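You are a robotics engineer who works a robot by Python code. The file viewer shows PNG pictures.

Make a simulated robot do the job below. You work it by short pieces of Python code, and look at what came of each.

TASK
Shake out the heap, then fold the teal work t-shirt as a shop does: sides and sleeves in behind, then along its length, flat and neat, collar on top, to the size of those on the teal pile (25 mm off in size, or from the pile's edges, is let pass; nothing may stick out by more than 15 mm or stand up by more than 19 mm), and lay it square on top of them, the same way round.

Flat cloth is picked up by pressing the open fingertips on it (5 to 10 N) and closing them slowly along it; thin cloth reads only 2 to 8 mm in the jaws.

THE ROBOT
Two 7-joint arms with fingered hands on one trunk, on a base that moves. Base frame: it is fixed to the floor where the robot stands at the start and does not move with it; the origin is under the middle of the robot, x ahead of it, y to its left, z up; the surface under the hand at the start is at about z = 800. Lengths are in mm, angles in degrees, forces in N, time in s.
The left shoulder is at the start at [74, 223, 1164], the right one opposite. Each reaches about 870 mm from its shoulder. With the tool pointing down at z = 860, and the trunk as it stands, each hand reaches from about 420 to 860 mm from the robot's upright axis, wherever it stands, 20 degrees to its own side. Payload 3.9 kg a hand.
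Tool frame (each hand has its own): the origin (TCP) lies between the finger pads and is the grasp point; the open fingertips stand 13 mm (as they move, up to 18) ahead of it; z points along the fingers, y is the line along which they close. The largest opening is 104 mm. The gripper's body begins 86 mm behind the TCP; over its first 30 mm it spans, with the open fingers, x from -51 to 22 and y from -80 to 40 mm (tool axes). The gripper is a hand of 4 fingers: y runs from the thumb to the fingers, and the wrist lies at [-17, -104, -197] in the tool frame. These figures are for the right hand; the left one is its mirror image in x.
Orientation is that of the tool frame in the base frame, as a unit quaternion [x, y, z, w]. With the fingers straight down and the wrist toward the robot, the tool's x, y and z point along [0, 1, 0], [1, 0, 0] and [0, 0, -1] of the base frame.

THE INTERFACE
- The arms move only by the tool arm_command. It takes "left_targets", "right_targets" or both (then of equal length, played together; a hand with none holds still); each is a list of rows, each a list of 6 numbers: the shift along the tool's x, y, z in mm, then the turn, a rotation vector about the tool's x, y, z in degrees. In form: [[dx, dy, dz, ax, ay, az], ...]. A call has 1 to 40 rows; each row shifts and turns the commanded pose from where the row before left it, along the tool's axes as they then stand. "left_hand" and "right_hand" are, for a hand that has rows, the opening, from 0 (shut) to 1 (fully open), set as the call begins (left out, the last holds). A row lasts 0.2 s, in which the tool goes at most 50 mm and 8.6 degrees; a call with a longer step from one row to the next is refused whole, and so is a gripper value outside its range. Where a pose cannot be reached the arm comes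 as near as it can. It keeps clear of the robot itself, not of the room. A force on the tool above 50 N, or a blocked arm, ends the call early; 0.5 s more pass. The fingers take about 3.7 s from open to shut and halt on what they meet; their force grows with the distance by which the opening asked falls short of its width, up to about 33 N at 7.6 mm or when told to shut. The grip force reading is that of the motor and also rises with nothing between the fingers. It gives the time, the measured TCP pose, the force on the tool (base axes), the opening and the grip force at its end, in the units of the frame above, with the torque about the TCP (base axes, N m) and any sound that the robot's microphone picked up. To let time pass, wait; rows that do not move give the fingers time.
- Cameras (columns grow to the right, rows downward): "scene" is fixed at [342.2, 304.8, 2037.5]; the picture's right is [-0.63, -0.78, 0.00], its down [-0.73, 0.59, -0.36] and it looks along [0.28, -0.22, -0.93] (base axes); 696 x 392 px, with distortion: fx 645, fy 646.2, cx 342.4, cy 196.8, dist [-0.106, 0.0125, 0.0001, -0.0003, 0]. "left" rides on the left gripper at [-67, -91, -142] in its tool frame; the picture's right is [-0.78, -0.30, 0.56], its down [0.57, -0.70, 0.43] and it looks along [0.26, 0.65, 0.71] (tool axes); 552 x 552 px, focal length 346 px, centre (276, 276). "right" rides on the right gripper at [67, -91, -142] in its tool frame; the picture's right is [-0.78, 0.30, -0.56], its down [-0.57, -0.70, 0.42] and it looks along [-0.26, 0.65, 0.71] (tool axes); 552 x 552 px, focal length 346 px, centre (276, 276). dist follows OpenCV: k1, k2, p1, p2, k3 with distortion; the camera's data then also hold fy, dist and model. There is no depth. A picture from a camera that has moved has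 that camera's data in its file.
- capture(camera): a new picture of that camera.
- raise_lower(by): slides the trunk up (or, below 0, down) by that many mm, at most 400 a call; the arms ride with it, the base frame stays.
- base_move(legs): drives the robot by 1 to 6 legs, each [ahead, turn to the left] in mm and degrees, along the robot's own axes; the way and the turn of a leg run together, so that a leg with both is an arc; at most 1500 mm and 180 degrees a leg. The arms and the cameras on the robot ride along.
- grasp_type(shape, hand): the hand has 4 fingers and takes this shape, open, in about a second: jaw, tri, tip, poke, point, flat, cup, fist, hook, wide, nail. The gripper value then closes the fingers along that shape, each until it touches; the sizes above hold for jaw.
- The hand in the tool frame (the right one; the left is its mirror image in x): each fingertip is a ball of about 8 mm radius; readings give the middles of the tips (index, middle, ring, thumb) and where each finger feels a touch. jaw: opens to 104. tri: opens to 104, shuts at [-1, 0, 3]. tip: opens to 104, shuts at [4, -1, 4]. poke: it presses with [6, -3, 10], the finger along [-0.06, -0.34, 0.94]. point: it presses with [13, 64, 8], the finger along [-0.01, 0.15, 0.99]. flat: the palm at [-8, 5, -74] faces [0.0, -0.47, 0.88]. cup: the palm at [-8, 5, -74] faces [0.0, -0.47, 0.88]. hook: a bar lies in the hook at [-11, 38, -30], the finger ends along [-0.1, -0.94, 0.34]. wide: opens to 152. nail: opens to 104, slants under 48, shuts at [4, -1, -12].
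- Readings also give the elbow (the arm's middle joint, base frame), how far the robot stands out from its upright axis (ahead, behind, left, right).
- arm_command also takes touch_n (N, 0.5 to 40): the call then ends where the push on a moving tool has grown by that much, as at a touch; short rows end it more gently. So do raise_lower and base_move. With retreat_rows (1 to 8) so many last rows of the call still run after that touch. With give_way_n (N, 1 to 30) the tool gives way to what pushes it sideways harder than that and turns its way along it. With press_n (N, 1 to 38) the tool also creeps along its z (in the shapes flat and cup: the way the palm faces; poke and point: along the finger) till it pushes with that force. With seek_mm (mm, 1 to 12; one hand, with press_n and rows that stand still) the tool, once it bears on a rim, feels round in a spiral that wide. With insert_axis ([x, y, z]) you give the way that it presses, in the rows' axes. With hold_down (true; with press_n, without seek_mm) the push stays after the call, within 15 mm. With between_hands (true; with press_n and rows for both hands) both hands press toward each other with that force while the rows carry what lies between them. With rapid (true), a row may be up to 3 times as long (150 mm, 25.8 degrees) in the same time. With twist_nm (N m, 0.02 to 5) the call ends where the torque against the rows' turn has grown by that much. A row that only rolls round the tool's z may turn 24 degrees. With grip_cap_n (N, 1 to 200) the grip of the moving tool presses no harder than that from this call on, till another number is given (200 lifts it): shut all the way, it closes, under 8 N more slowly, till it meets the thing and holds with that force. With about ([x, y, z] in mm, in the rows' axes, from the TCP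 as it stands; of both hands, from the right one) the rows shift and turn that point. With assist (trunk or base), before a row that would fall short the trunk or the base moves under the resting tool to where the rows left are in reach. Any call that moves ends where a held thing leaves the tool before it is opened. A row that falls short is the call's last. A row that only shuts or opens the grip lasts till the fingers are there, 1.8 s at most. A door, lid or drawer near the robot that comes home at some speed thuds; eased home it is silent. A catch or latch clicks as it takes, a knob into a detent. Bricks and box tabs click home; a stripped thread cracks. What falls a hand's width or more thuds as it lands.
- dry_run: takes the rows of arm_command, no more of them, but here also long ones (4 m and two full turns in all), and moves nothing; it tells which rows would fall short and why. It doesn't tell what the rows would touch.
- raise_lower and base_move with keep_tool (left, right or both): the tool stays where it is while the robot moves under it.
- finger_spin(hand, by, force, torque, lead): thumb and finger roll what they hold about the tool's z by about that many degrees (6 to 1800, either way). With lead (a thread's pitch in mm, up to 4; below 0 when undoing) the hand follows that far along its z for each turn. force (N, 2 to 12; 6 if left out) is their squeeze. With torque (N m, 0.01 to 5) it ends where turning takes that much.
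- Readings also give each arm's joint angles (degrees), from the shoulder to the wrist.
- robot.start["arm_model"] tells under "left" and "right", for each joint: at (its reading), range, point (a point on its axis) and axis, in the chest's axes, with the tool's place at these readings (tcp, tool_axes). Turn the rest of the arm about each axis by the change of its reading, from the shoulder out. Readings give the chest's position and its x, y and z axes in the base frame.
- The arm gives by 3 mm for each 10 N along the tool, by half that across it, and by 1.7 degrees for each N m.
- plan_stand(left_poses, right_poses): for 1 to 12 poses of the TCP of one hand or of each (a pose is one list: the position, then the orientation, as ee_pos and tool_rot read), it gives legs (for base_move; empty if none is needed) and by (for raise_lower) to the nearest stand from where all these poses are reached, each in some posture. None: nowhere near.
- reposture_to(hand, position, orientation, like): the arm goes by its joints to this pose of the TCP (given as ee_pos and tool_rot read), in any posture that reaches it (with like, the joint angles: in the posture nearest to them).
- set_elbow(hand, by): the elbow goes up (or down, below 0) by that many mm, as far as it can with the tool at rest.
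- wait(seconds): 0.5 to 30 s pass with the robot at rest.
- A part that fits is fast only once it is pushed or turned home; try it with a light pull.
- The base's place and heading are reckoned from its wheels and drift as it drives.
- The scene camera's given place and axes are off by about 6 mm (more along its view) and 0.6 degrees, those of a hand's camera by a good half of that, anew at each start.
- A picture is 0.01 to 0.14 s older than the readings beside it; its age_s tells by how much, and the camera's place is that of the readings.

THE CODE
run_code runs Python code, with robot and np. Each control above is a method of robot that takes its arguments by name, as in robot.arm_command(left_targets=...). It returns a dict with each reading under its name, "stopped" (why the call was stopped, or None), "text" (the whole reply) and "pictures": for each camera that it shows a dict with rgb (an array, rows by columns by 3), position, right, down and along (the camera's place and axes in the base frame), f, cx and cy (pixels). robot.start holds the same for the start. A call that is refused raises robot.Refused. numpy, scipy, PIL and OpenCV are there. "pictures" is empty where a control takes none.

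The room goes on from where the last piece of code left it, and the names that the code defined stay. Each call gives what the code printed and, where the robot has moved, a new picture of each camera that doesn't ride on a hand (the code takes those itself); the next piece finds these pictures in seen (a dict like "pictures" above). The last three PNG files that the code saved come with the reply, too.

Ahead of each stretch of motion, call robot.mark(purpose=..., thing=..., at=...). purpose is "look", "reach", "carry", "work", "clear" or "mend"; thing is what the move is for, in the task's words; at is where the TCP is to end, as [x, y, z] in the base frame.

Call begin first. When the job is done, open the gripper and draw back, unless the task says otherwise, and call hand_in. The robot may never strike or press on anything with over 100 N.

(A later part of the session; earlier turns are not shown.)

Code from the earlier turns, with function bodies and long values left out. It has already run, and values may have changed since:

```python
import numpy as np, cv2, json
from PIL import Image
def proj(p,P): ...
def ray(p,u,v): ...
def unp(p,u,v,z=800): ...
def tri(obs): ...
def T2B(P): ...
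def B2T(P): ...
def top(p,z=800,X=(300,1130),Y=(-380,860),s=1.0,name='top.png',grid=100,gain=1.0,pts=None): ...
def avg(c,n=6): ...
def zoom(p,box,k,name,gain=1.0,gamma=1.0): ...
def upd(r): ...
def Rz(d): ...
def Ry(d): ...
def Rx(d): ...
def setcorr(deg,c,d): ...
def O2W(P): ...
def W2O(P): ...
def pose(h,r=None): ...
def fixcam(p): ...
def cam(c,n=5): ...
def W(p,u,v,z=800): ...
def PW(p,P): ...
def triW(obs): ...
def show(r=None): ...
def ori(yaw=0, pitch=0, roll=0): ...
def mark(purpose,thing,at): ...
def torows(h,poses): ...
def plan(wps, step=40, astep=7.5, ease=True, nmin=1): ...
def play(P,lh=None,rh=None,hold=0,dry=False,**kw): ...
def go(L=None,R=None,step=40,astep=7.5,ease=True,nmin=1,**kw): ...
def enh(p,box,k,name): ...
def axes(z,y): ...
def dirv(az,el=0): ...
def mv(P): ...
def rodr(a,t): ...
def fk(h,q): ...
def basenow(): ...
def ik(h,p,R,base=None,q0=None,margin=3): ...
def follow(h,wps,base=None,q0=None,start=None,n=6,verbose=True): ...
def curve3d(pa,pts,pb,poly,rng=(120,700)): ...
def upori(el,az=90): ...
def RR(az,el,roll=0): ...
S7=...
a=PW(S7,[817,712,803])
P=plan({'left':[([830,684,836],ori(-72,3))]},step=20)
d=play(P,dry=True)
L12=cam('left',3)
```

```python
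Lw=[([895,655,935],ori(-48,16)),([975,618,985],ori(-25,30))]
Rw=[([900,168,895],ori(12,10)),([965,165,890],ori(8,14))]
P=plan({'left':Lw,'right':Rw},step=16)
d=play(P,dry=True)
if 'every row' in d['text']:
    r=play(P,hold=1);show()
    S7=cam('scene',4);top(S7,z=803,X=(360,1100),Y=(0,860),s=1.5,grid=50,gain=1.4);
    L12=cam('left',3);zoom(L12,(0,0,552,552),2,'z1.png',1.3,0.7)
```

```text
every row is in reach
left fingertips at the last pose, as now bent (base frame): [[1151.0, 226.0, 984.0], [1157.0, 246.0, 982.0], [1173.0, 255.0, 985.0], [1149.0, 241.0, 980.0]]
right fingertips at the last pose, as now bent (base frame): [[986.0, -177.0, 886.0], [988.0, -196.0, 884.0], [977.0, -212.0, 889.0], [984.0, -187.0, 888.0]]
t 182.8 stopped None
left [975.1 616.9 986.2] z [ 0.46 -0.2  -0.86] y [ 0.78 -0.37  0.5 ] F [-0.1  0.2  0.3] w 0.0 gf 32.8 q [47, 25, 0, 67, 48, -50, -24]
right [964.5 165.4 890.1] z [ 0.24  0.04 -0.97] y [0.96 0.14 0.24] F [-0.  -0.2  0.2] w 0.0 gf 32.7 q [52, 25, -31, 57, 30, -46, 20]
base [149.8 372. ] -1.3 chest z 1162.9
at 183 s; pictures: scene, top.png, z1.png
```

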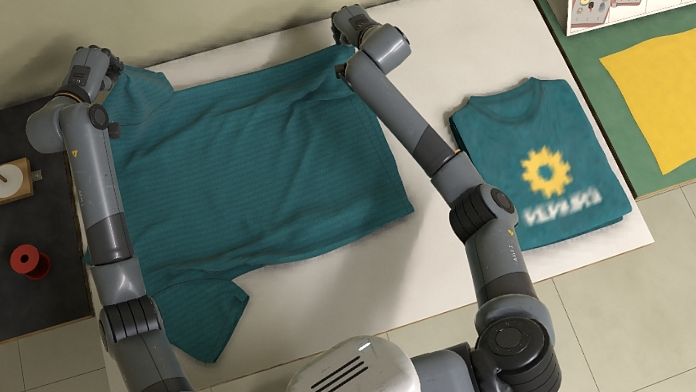

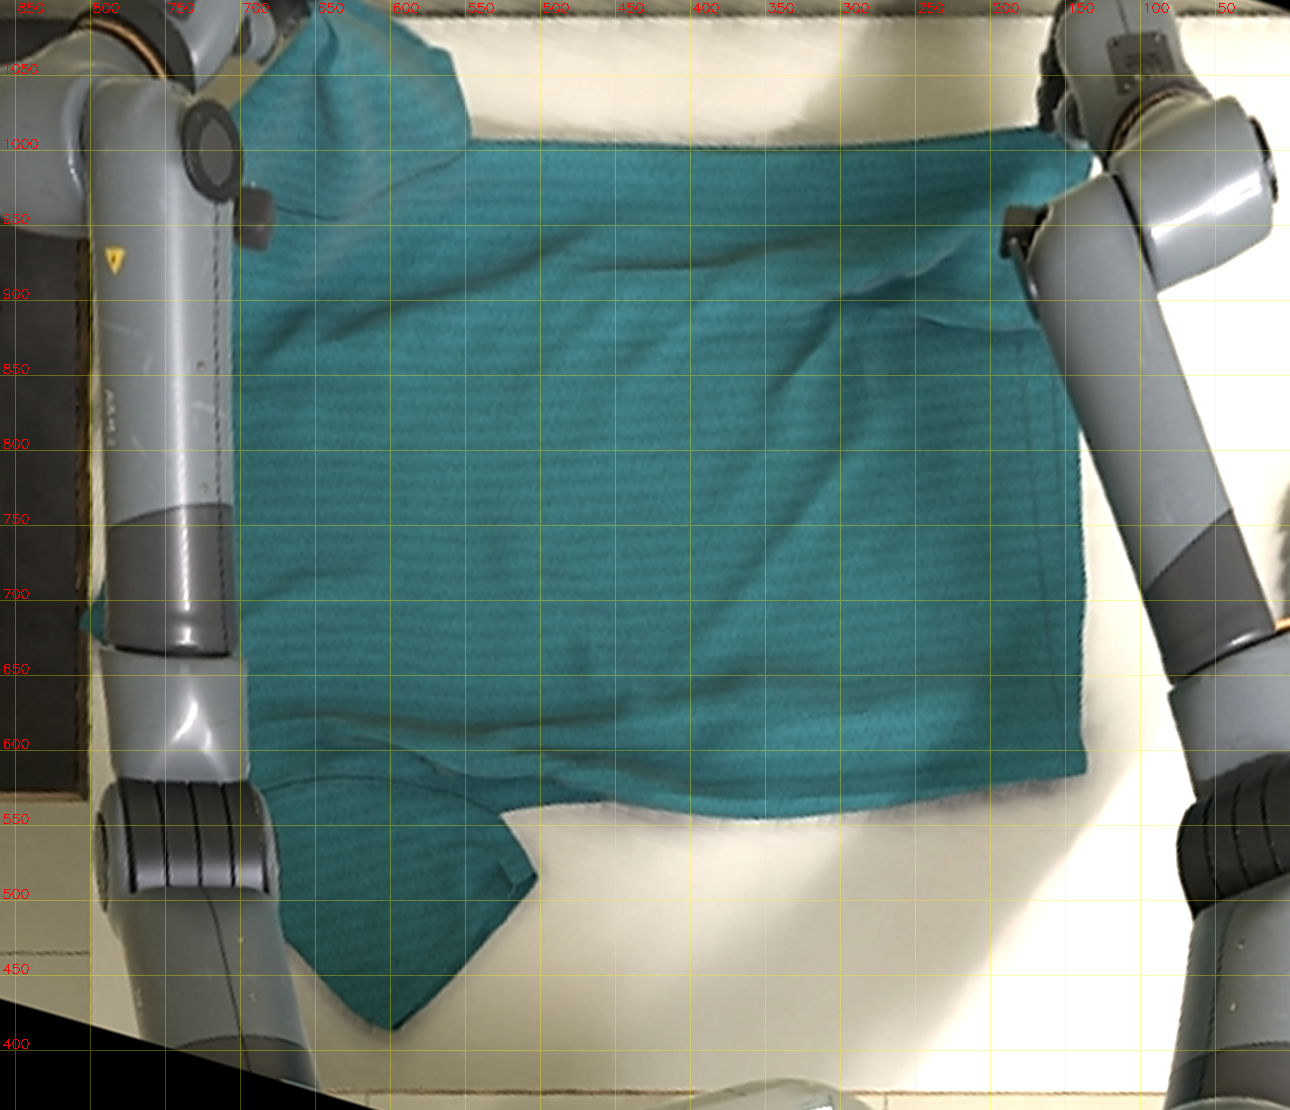

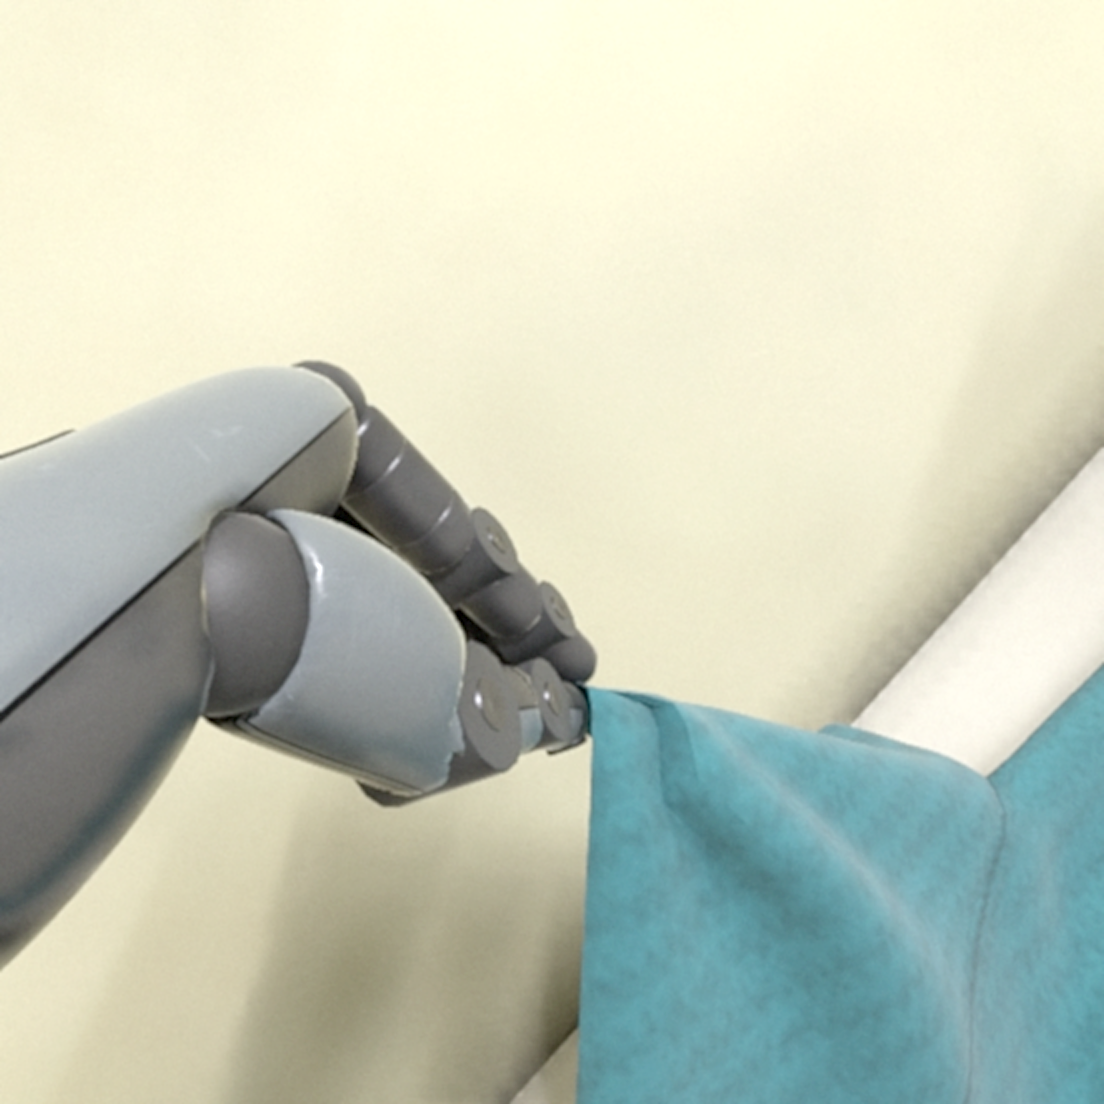

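```python
Lw=[([900,618,985],ori(-25,28)),([800,618,945],ori(-25,22)),([735,617,865],ori(-25,18))]
Rw=[([935,158,886],ori(8,12)),([898,155,872],ori(8,10)),([872,154,845],ori(8,10))]
P=plan({'left':Lw,'right':Rw},step=15)
d=play(P,dry=True)
if 'every row' in d['text']:
    r=play(P,hold=1);show()
    S7=cam('scene',4);top(S7,z=806,X=(360,1100),Y=(0,860),s=1.5,grid=50,gain=1.4);
    L12=cam('left',3);zoom(L12,(0,0,552,552),2,'z1.png',1.3,0.7)
```

```text
every row is in reach
left fingertips at the last pose, as now bent (base frame): [[926.0, 314.0, 862.0], [933.0, 333.0, 862.0], [949.0, 342.0, 865.0], [924.0, 328.0, 860.0]]
right fingertips at the last pose, as now bent (base frame): [[895.0, -154.0, 842.0], [897.0, -173.0, 838.0], [886.0, -189.0, 844.0], [893.0, -164.0, 843.0]]
t 188.1 stopped None
left [734.  619.5 864.4] z [ 0.27 -0.13 -0.95] y [ 0.86 -0.41  0.3 ] F [-0.1 -0.   0.3] w 0.0 gf 33.1 q [2, 23, 1, 118, 37, -64, -12]
right [872.3 154.5 845.1] z [ 0.17  0.02 -0.98] y [0.98 0.13 0.17] F [-0.  -0.2  0.6] w 0.0 gf 33.3 q [34, 31, -29, 83, 24, -55, 26]
base [149.8 372. ] -1.3 chest z 1163.3
at 189 s; pictures: scene, top.png, z1.png
```

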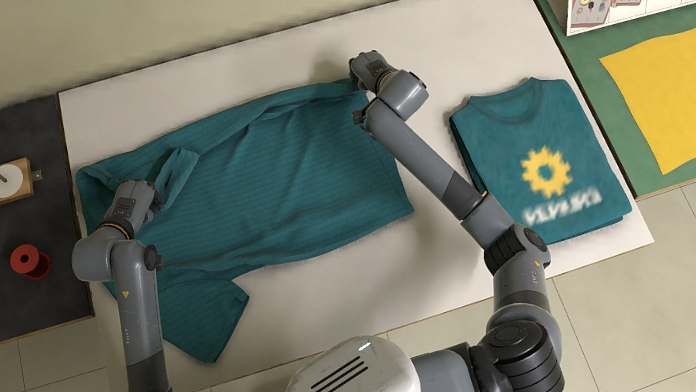

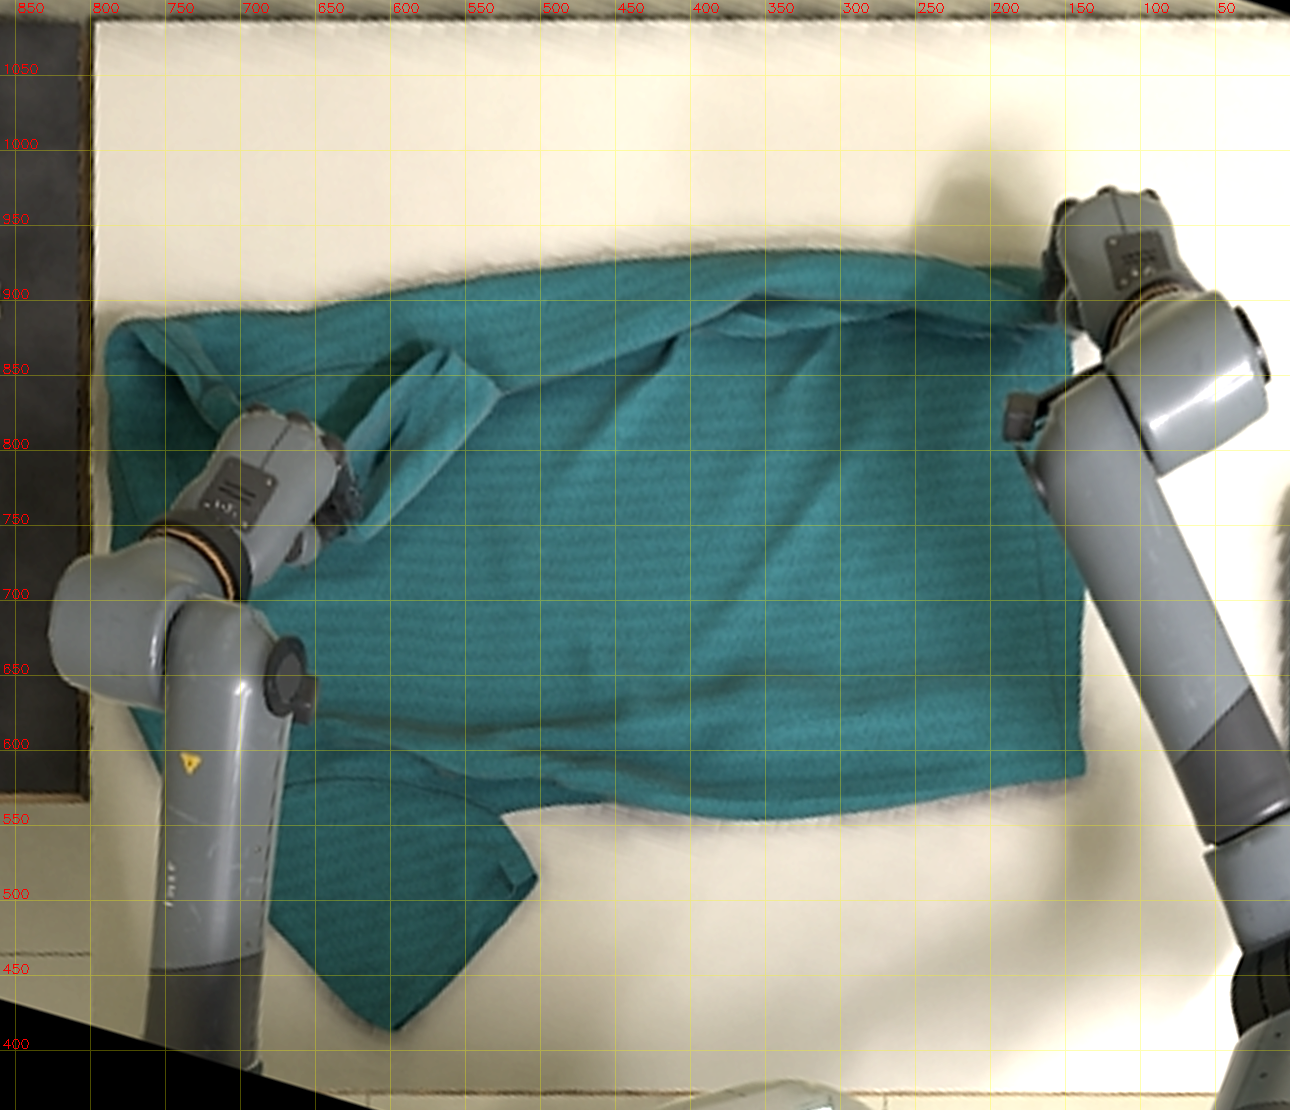

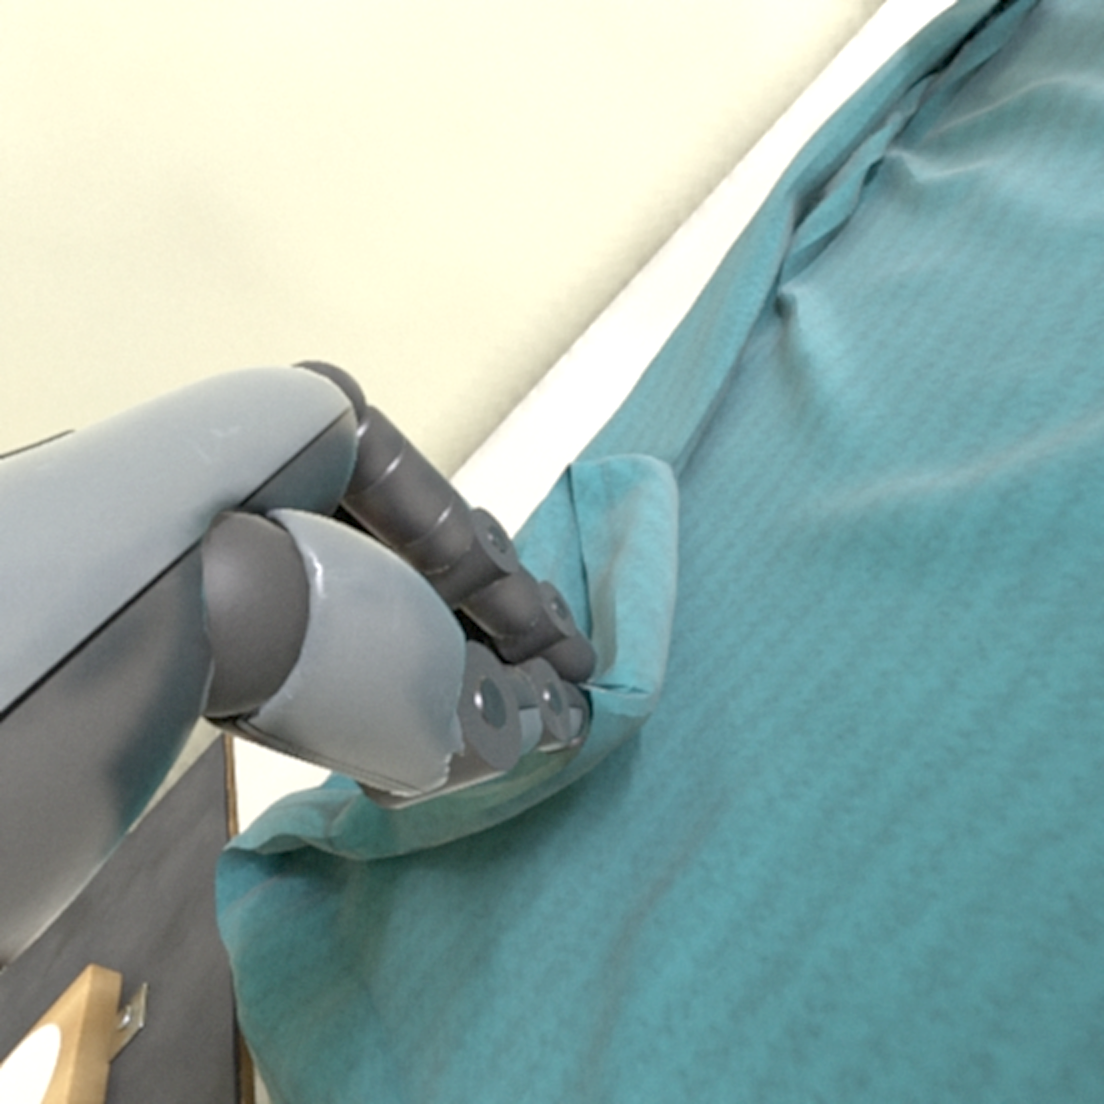

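```python
r=go(L=[([706,618,835],ori(-35,18))],R=[([846,146,828],ori(8,14))],step=10,hold=1);show()
S7=cam('scene',4);top(S7,z=806,X=(360,1100),Y=(0,860),s=1.5,grid=50,gain=1.4);
L12=cam('left',3);zoom(L12,(0,0,552,552),2,'z1.png',1.3,0.7)
R12=cam('right',3);zoom(R12,(0,0,552,552),2,'z2.png',1.3,0.7);
```

```text
t 191.0 stopped None
left [706.2 617.3 835.7] z [ 0.26 -0.18 -0.95] y [ 0.78 -0.55  0.31] F [ 0.1 -0.3  0.3] w 0.0 gf 33.5 q [-3, 26, 2, 118, 50, -62, -25]
right [845.2 146.1 828. ] z [ 0.23  0.04 -0.97] y [0.96 0.14 0.24] F [ 0.3 -0.5  0.6] w 0.0 gf 33.2 q [26, 33, -28, 90, 20, -50, 28]
base [149.8 372. ] -1.3 chest z 1162.8
at 191 s; pictures: scene, top.png, z1.png, z2.png
```

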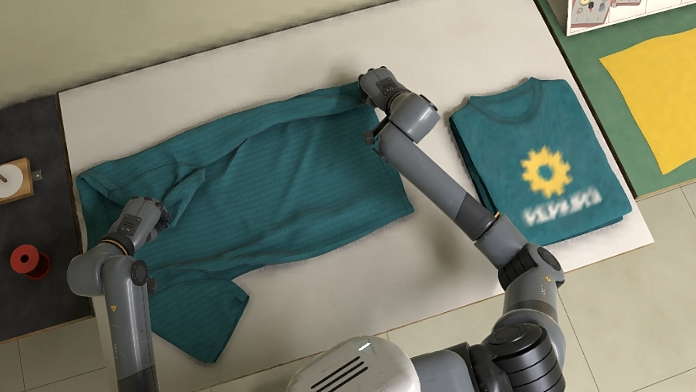

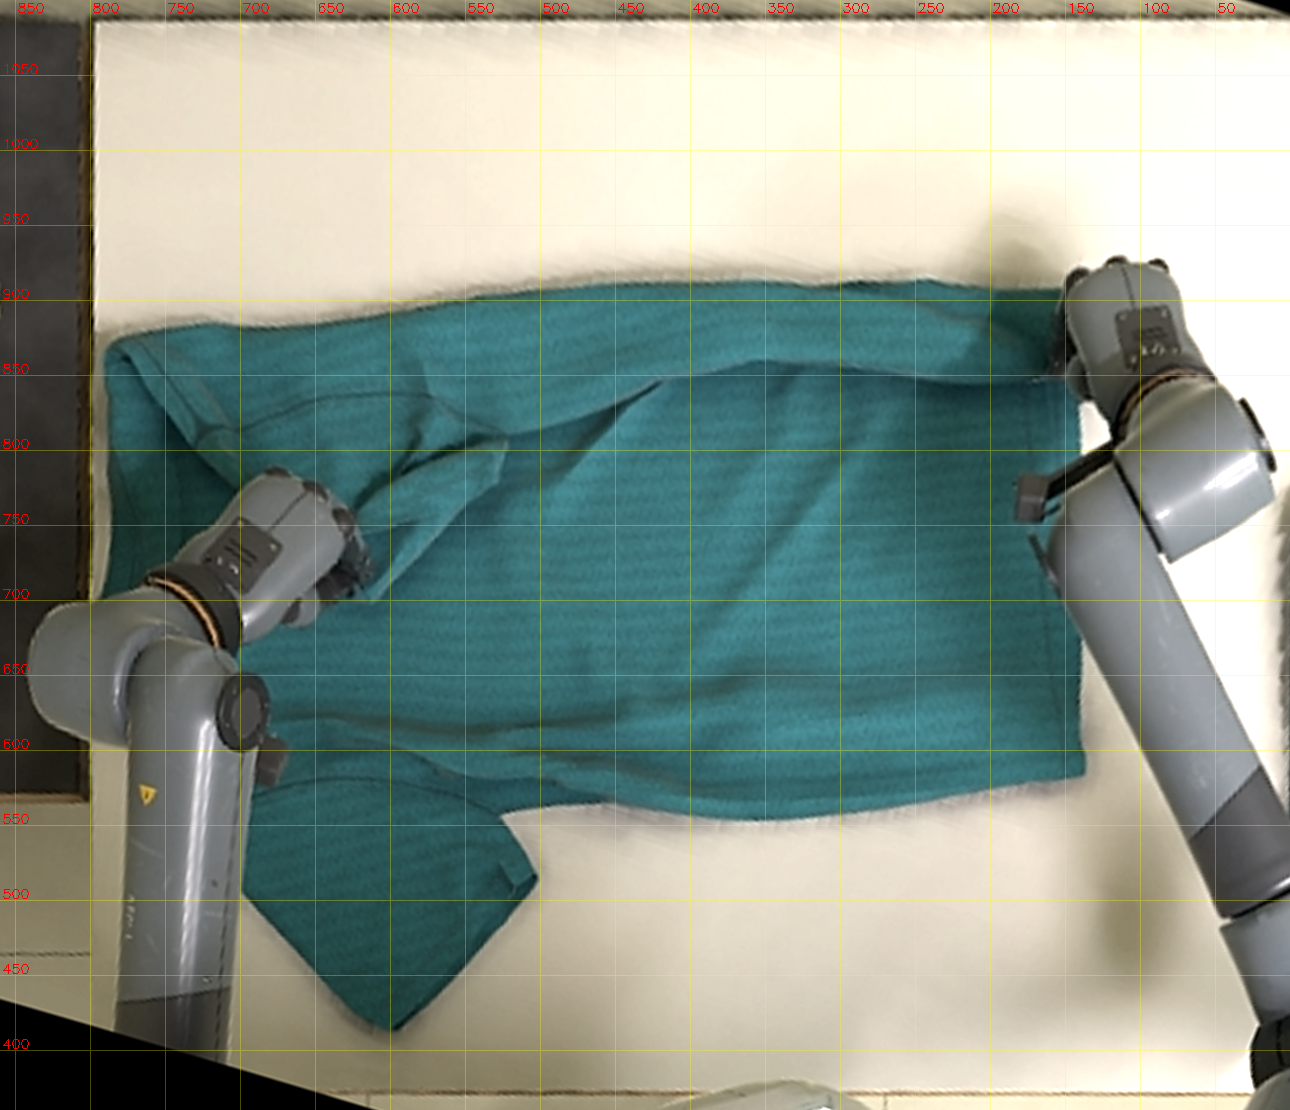

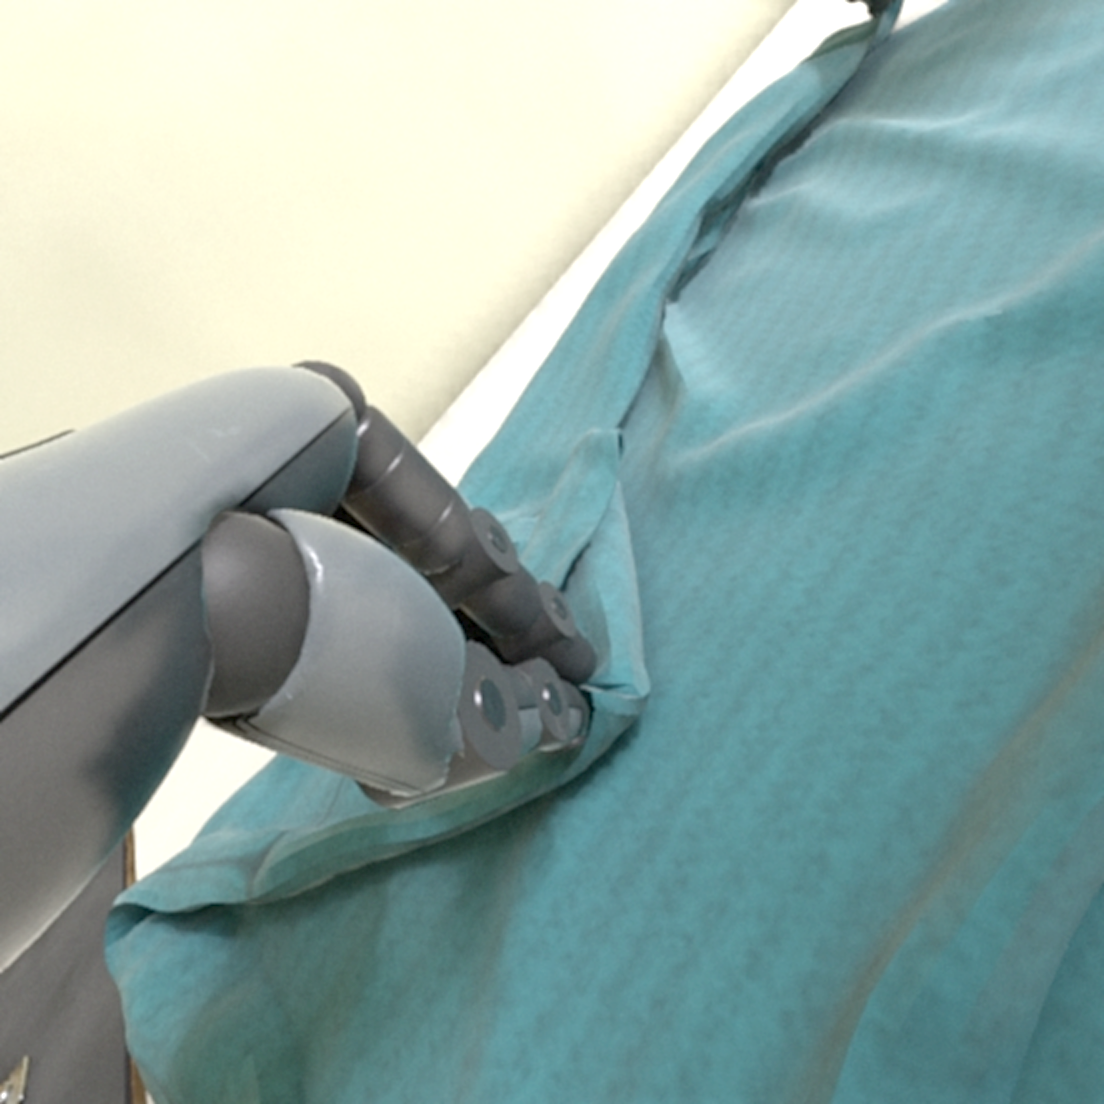

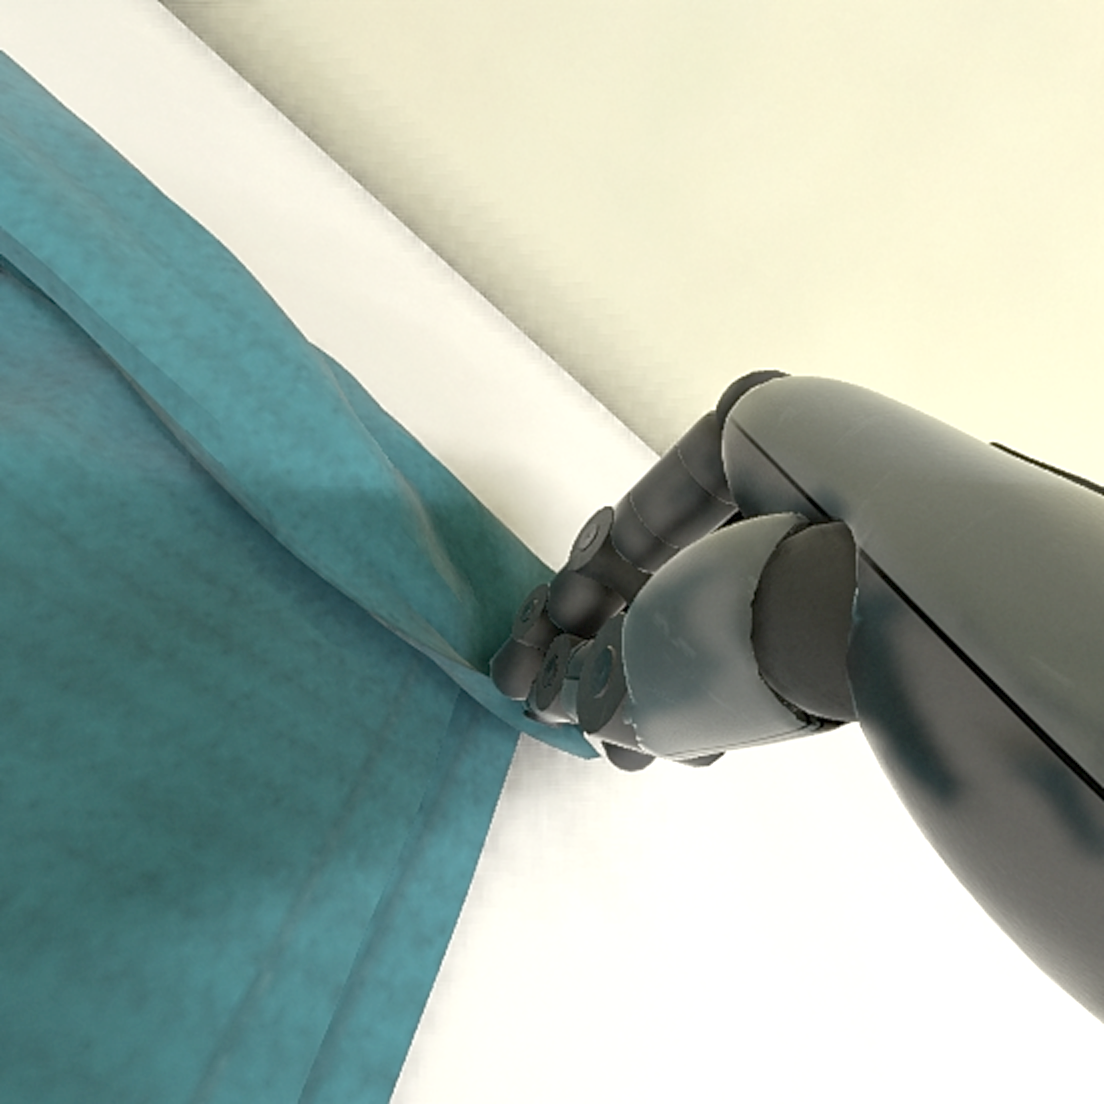

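```python
S7=cam('scene',12);L12=cam('left',6)
im=top(S7,z=806,X=(640,930),Y=(600,840),s=4,grid=0,gain=1.0,name=None)
Image.fromarray(np.clip((im.astype(float)-20)*2.4,0,255).astype(np.uint8)).save('z1.png')
enh(L12,(30,380,260,552),5,'z2.png');
```

```text
at 191 s; pictures: z1.png, z2.png
```

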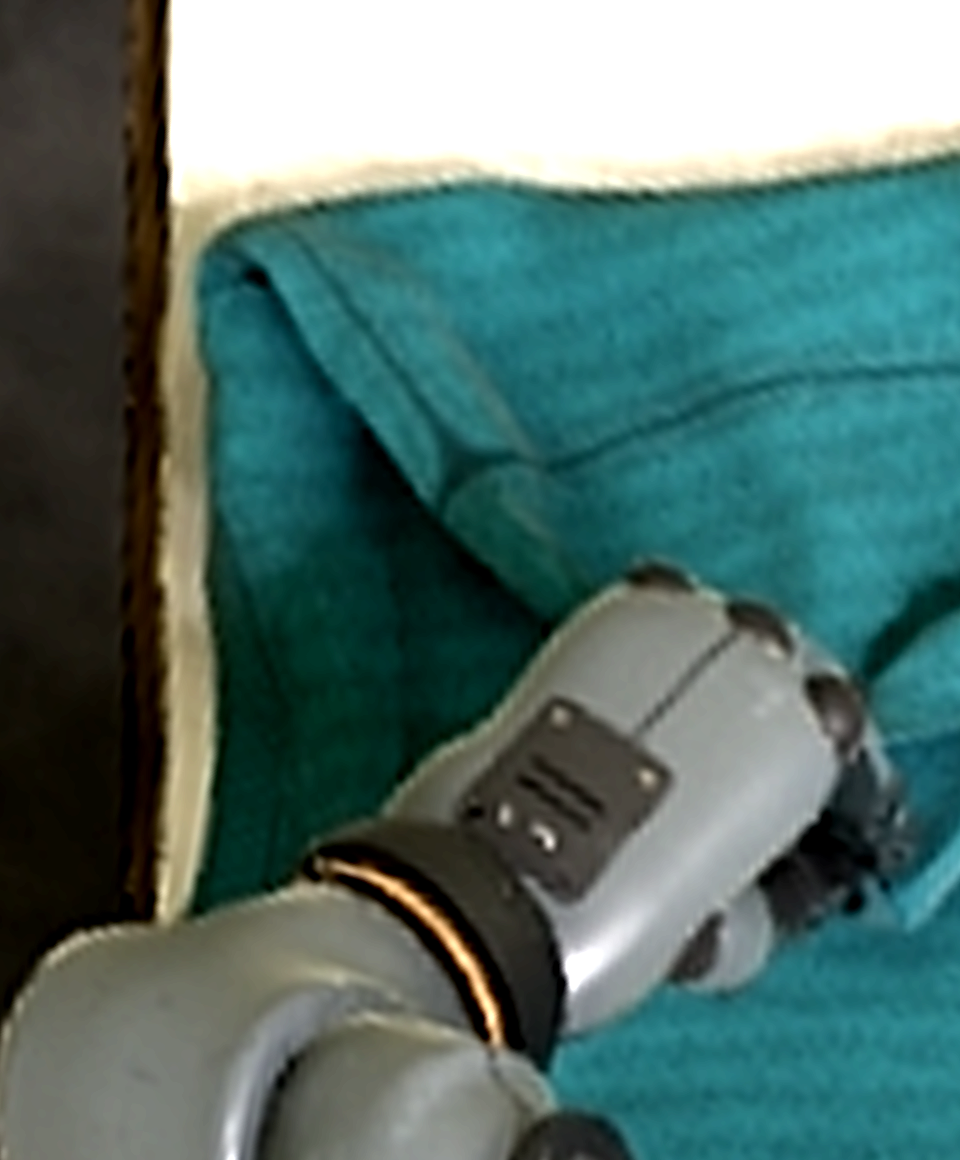

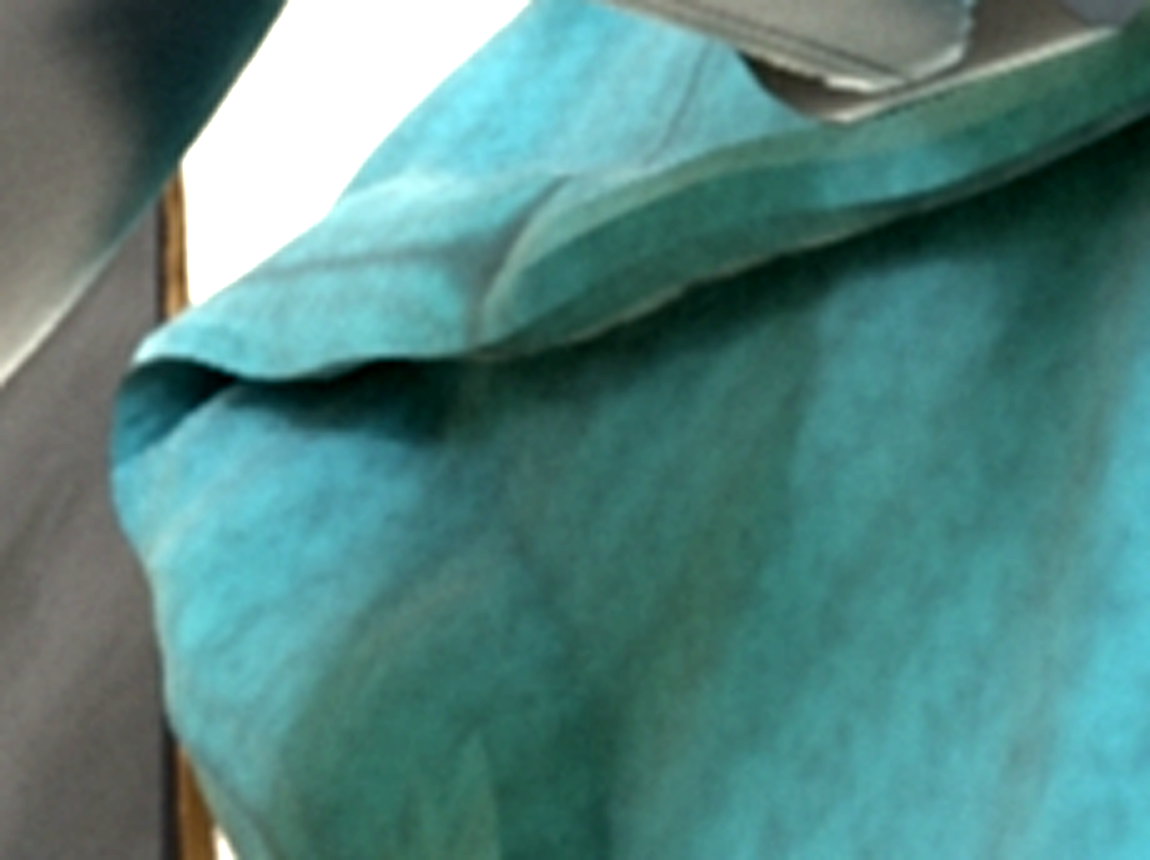

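```python
r=go(L=[([712,617,822],None)],R=[([843,148,822],None)],step=8)
mark('clear','teal work t-shirt (far side)',[560,560,960])
r=upd(robot.arm_command(left_targets=[[0]*6]*3,right_targets=[[0]*6]*3,left_hand=0.22,right_hand=0.22))
P=plan({'left':[([706,615,865],None),([640,600,930],ori(-25,12)),([600,590,940],ori(-20,10))],'right':[([838,140,865],None),([760,120,930],ori(15,10)),([690,110,940],ori(25,10))]},step=28)
d=play(P,dry=True)
if 'every row' in d['text']:
    r=play(P);show()
    S7=cam('scene',6);top(S7,z=806,X=(360,1100),Y=(0,860),s=1.5,grid=50,gain=1.4);
    L12=cam('left',3);zoom(L12,(0,0,552,552),2,'z1.png',1.3,0.7)
    R12=cam('right',3);zoom(R12,(0,0,552,552),2,'z2.png',1.3,0.7);
```

```text
every row is in reach
left fingertips at the last pose, as now bent (base frame): [[800.0, 325.0, 939.0], [813.0, 339.0, 939.0], [825.0, 355.0, 943.0], [776.0, 356.0, 934.0]]
right fingertips at the last pose, as now bent (base frame): [[724.0, -128.0, 940.0], [725.0, -146.0, 940.0], [726.0, -166.0, 944.0], [686.0, -138.0, 934.0]]
t 198.4 stopped None
left [599.8 589.  939.5] z [ 0.16 -0.06 -0.99] y [ 0.93 -0.33  0.17] F [ 0.1 -0.1  0.6] w 23.7 gf 0.1 q [-4, 126, -27, 144, 0, -19, 109]
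right [690.2 110.2 939.6] z [ 0.16  0.08 -0.98] y [0.89 0.42 0.18] F [-0.  -0.8  0.4] w 22.3 gf 0.1 q [6, 54, -6, 128, 51, -66, 12]
base [149.8 372. ] -1.3 chest z 1162.3
at 198 s; pictures: scene, top.png, z1.png, z2.png
```

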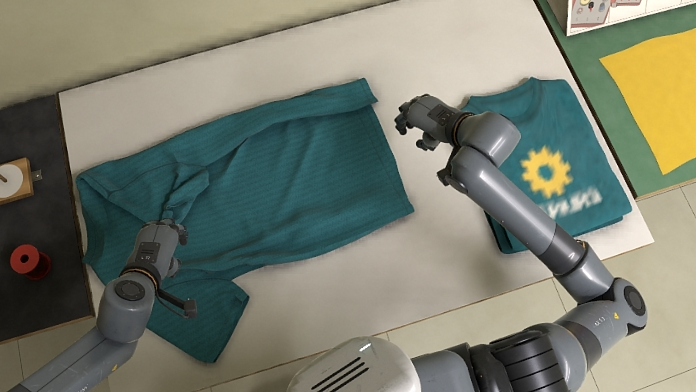

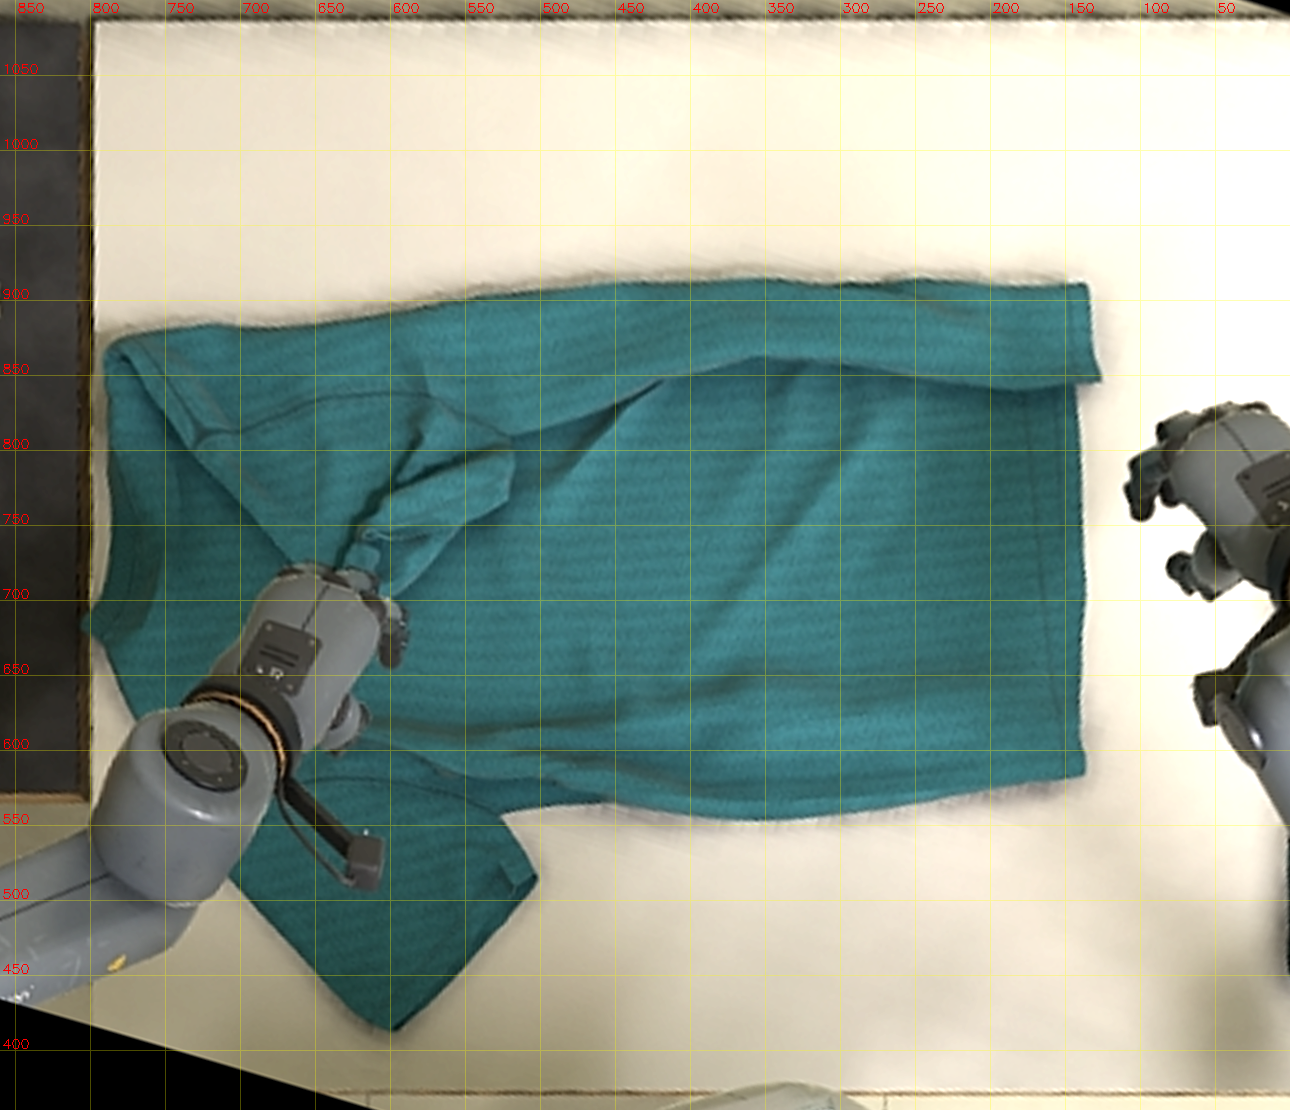

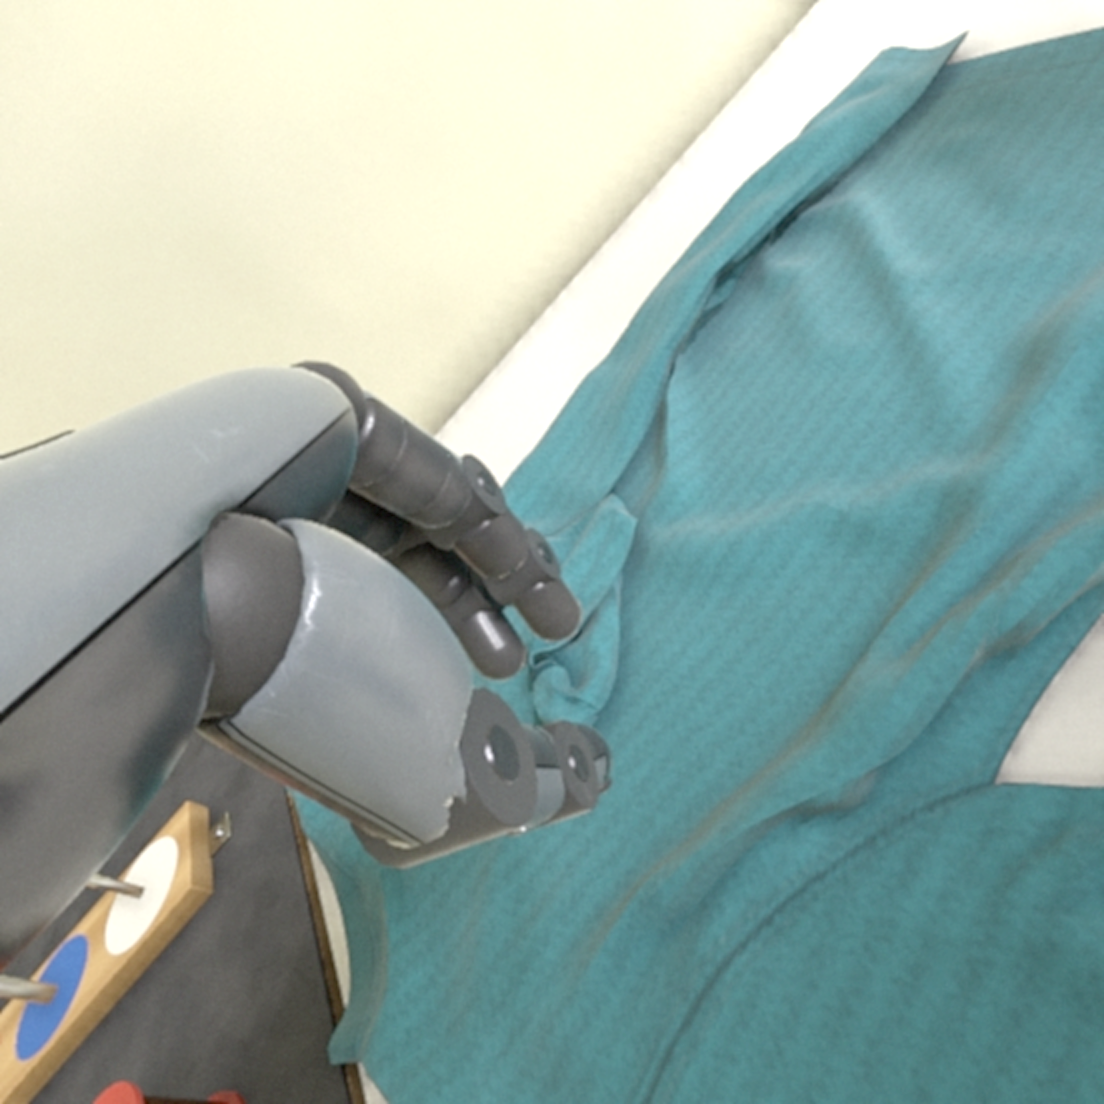

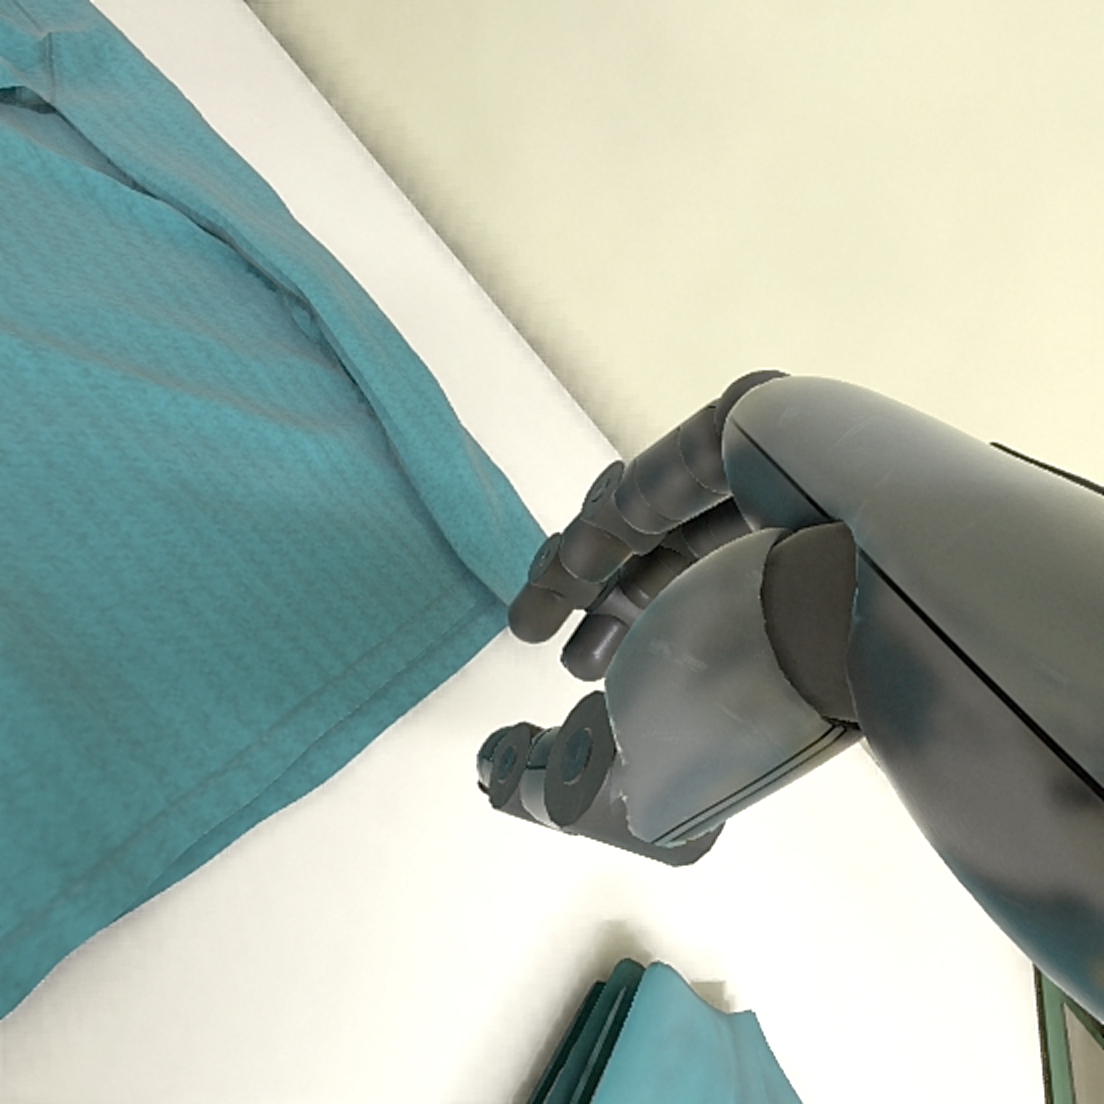

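```python
L13=L12
mark('reach','teal work t-shirt (near sleeve and hem corner)',[440,597,900])
r=upd(robot.base_move(legs=[[-150,0]]));show()
S8=cam('scene',8);top(S8,z=806,X=(360,1000),Y=(60,860),s=1.7,grid=50,gain=1.4)
L14=cam('left',4);zoom(L14,(0,0,552,552),2,'z1.png',1.3,0.7)
R14=cam('right',4);zoom(R14,(0,0,552,552),2,'z2.png',1.3,0.7);
```

```text
t 200.2 stopped None
left [449.7 591.8 940.3] z [ 0.16 -0.06 -0.98] y [ 0.93 -0.34  0.17] F [-0.5 -0.1  0.3] w 23.7 gf 0.0 q [-4, 126, -27, 144, 0, -19, 109]
right [538.5 112.1 941.3] z [ 0.17  0.07 -0.98] y [0.89 0.41 0.18] F [-0.2  0.   0.6] w 22.3 gf 0.1 q [6, 54, -6, 128, 51, -65, 12]
base [  0.6 373.2] -1.3 chest z 1162.5
at 200 s; pictures: scene, top.png, z1.png, z2.png
```

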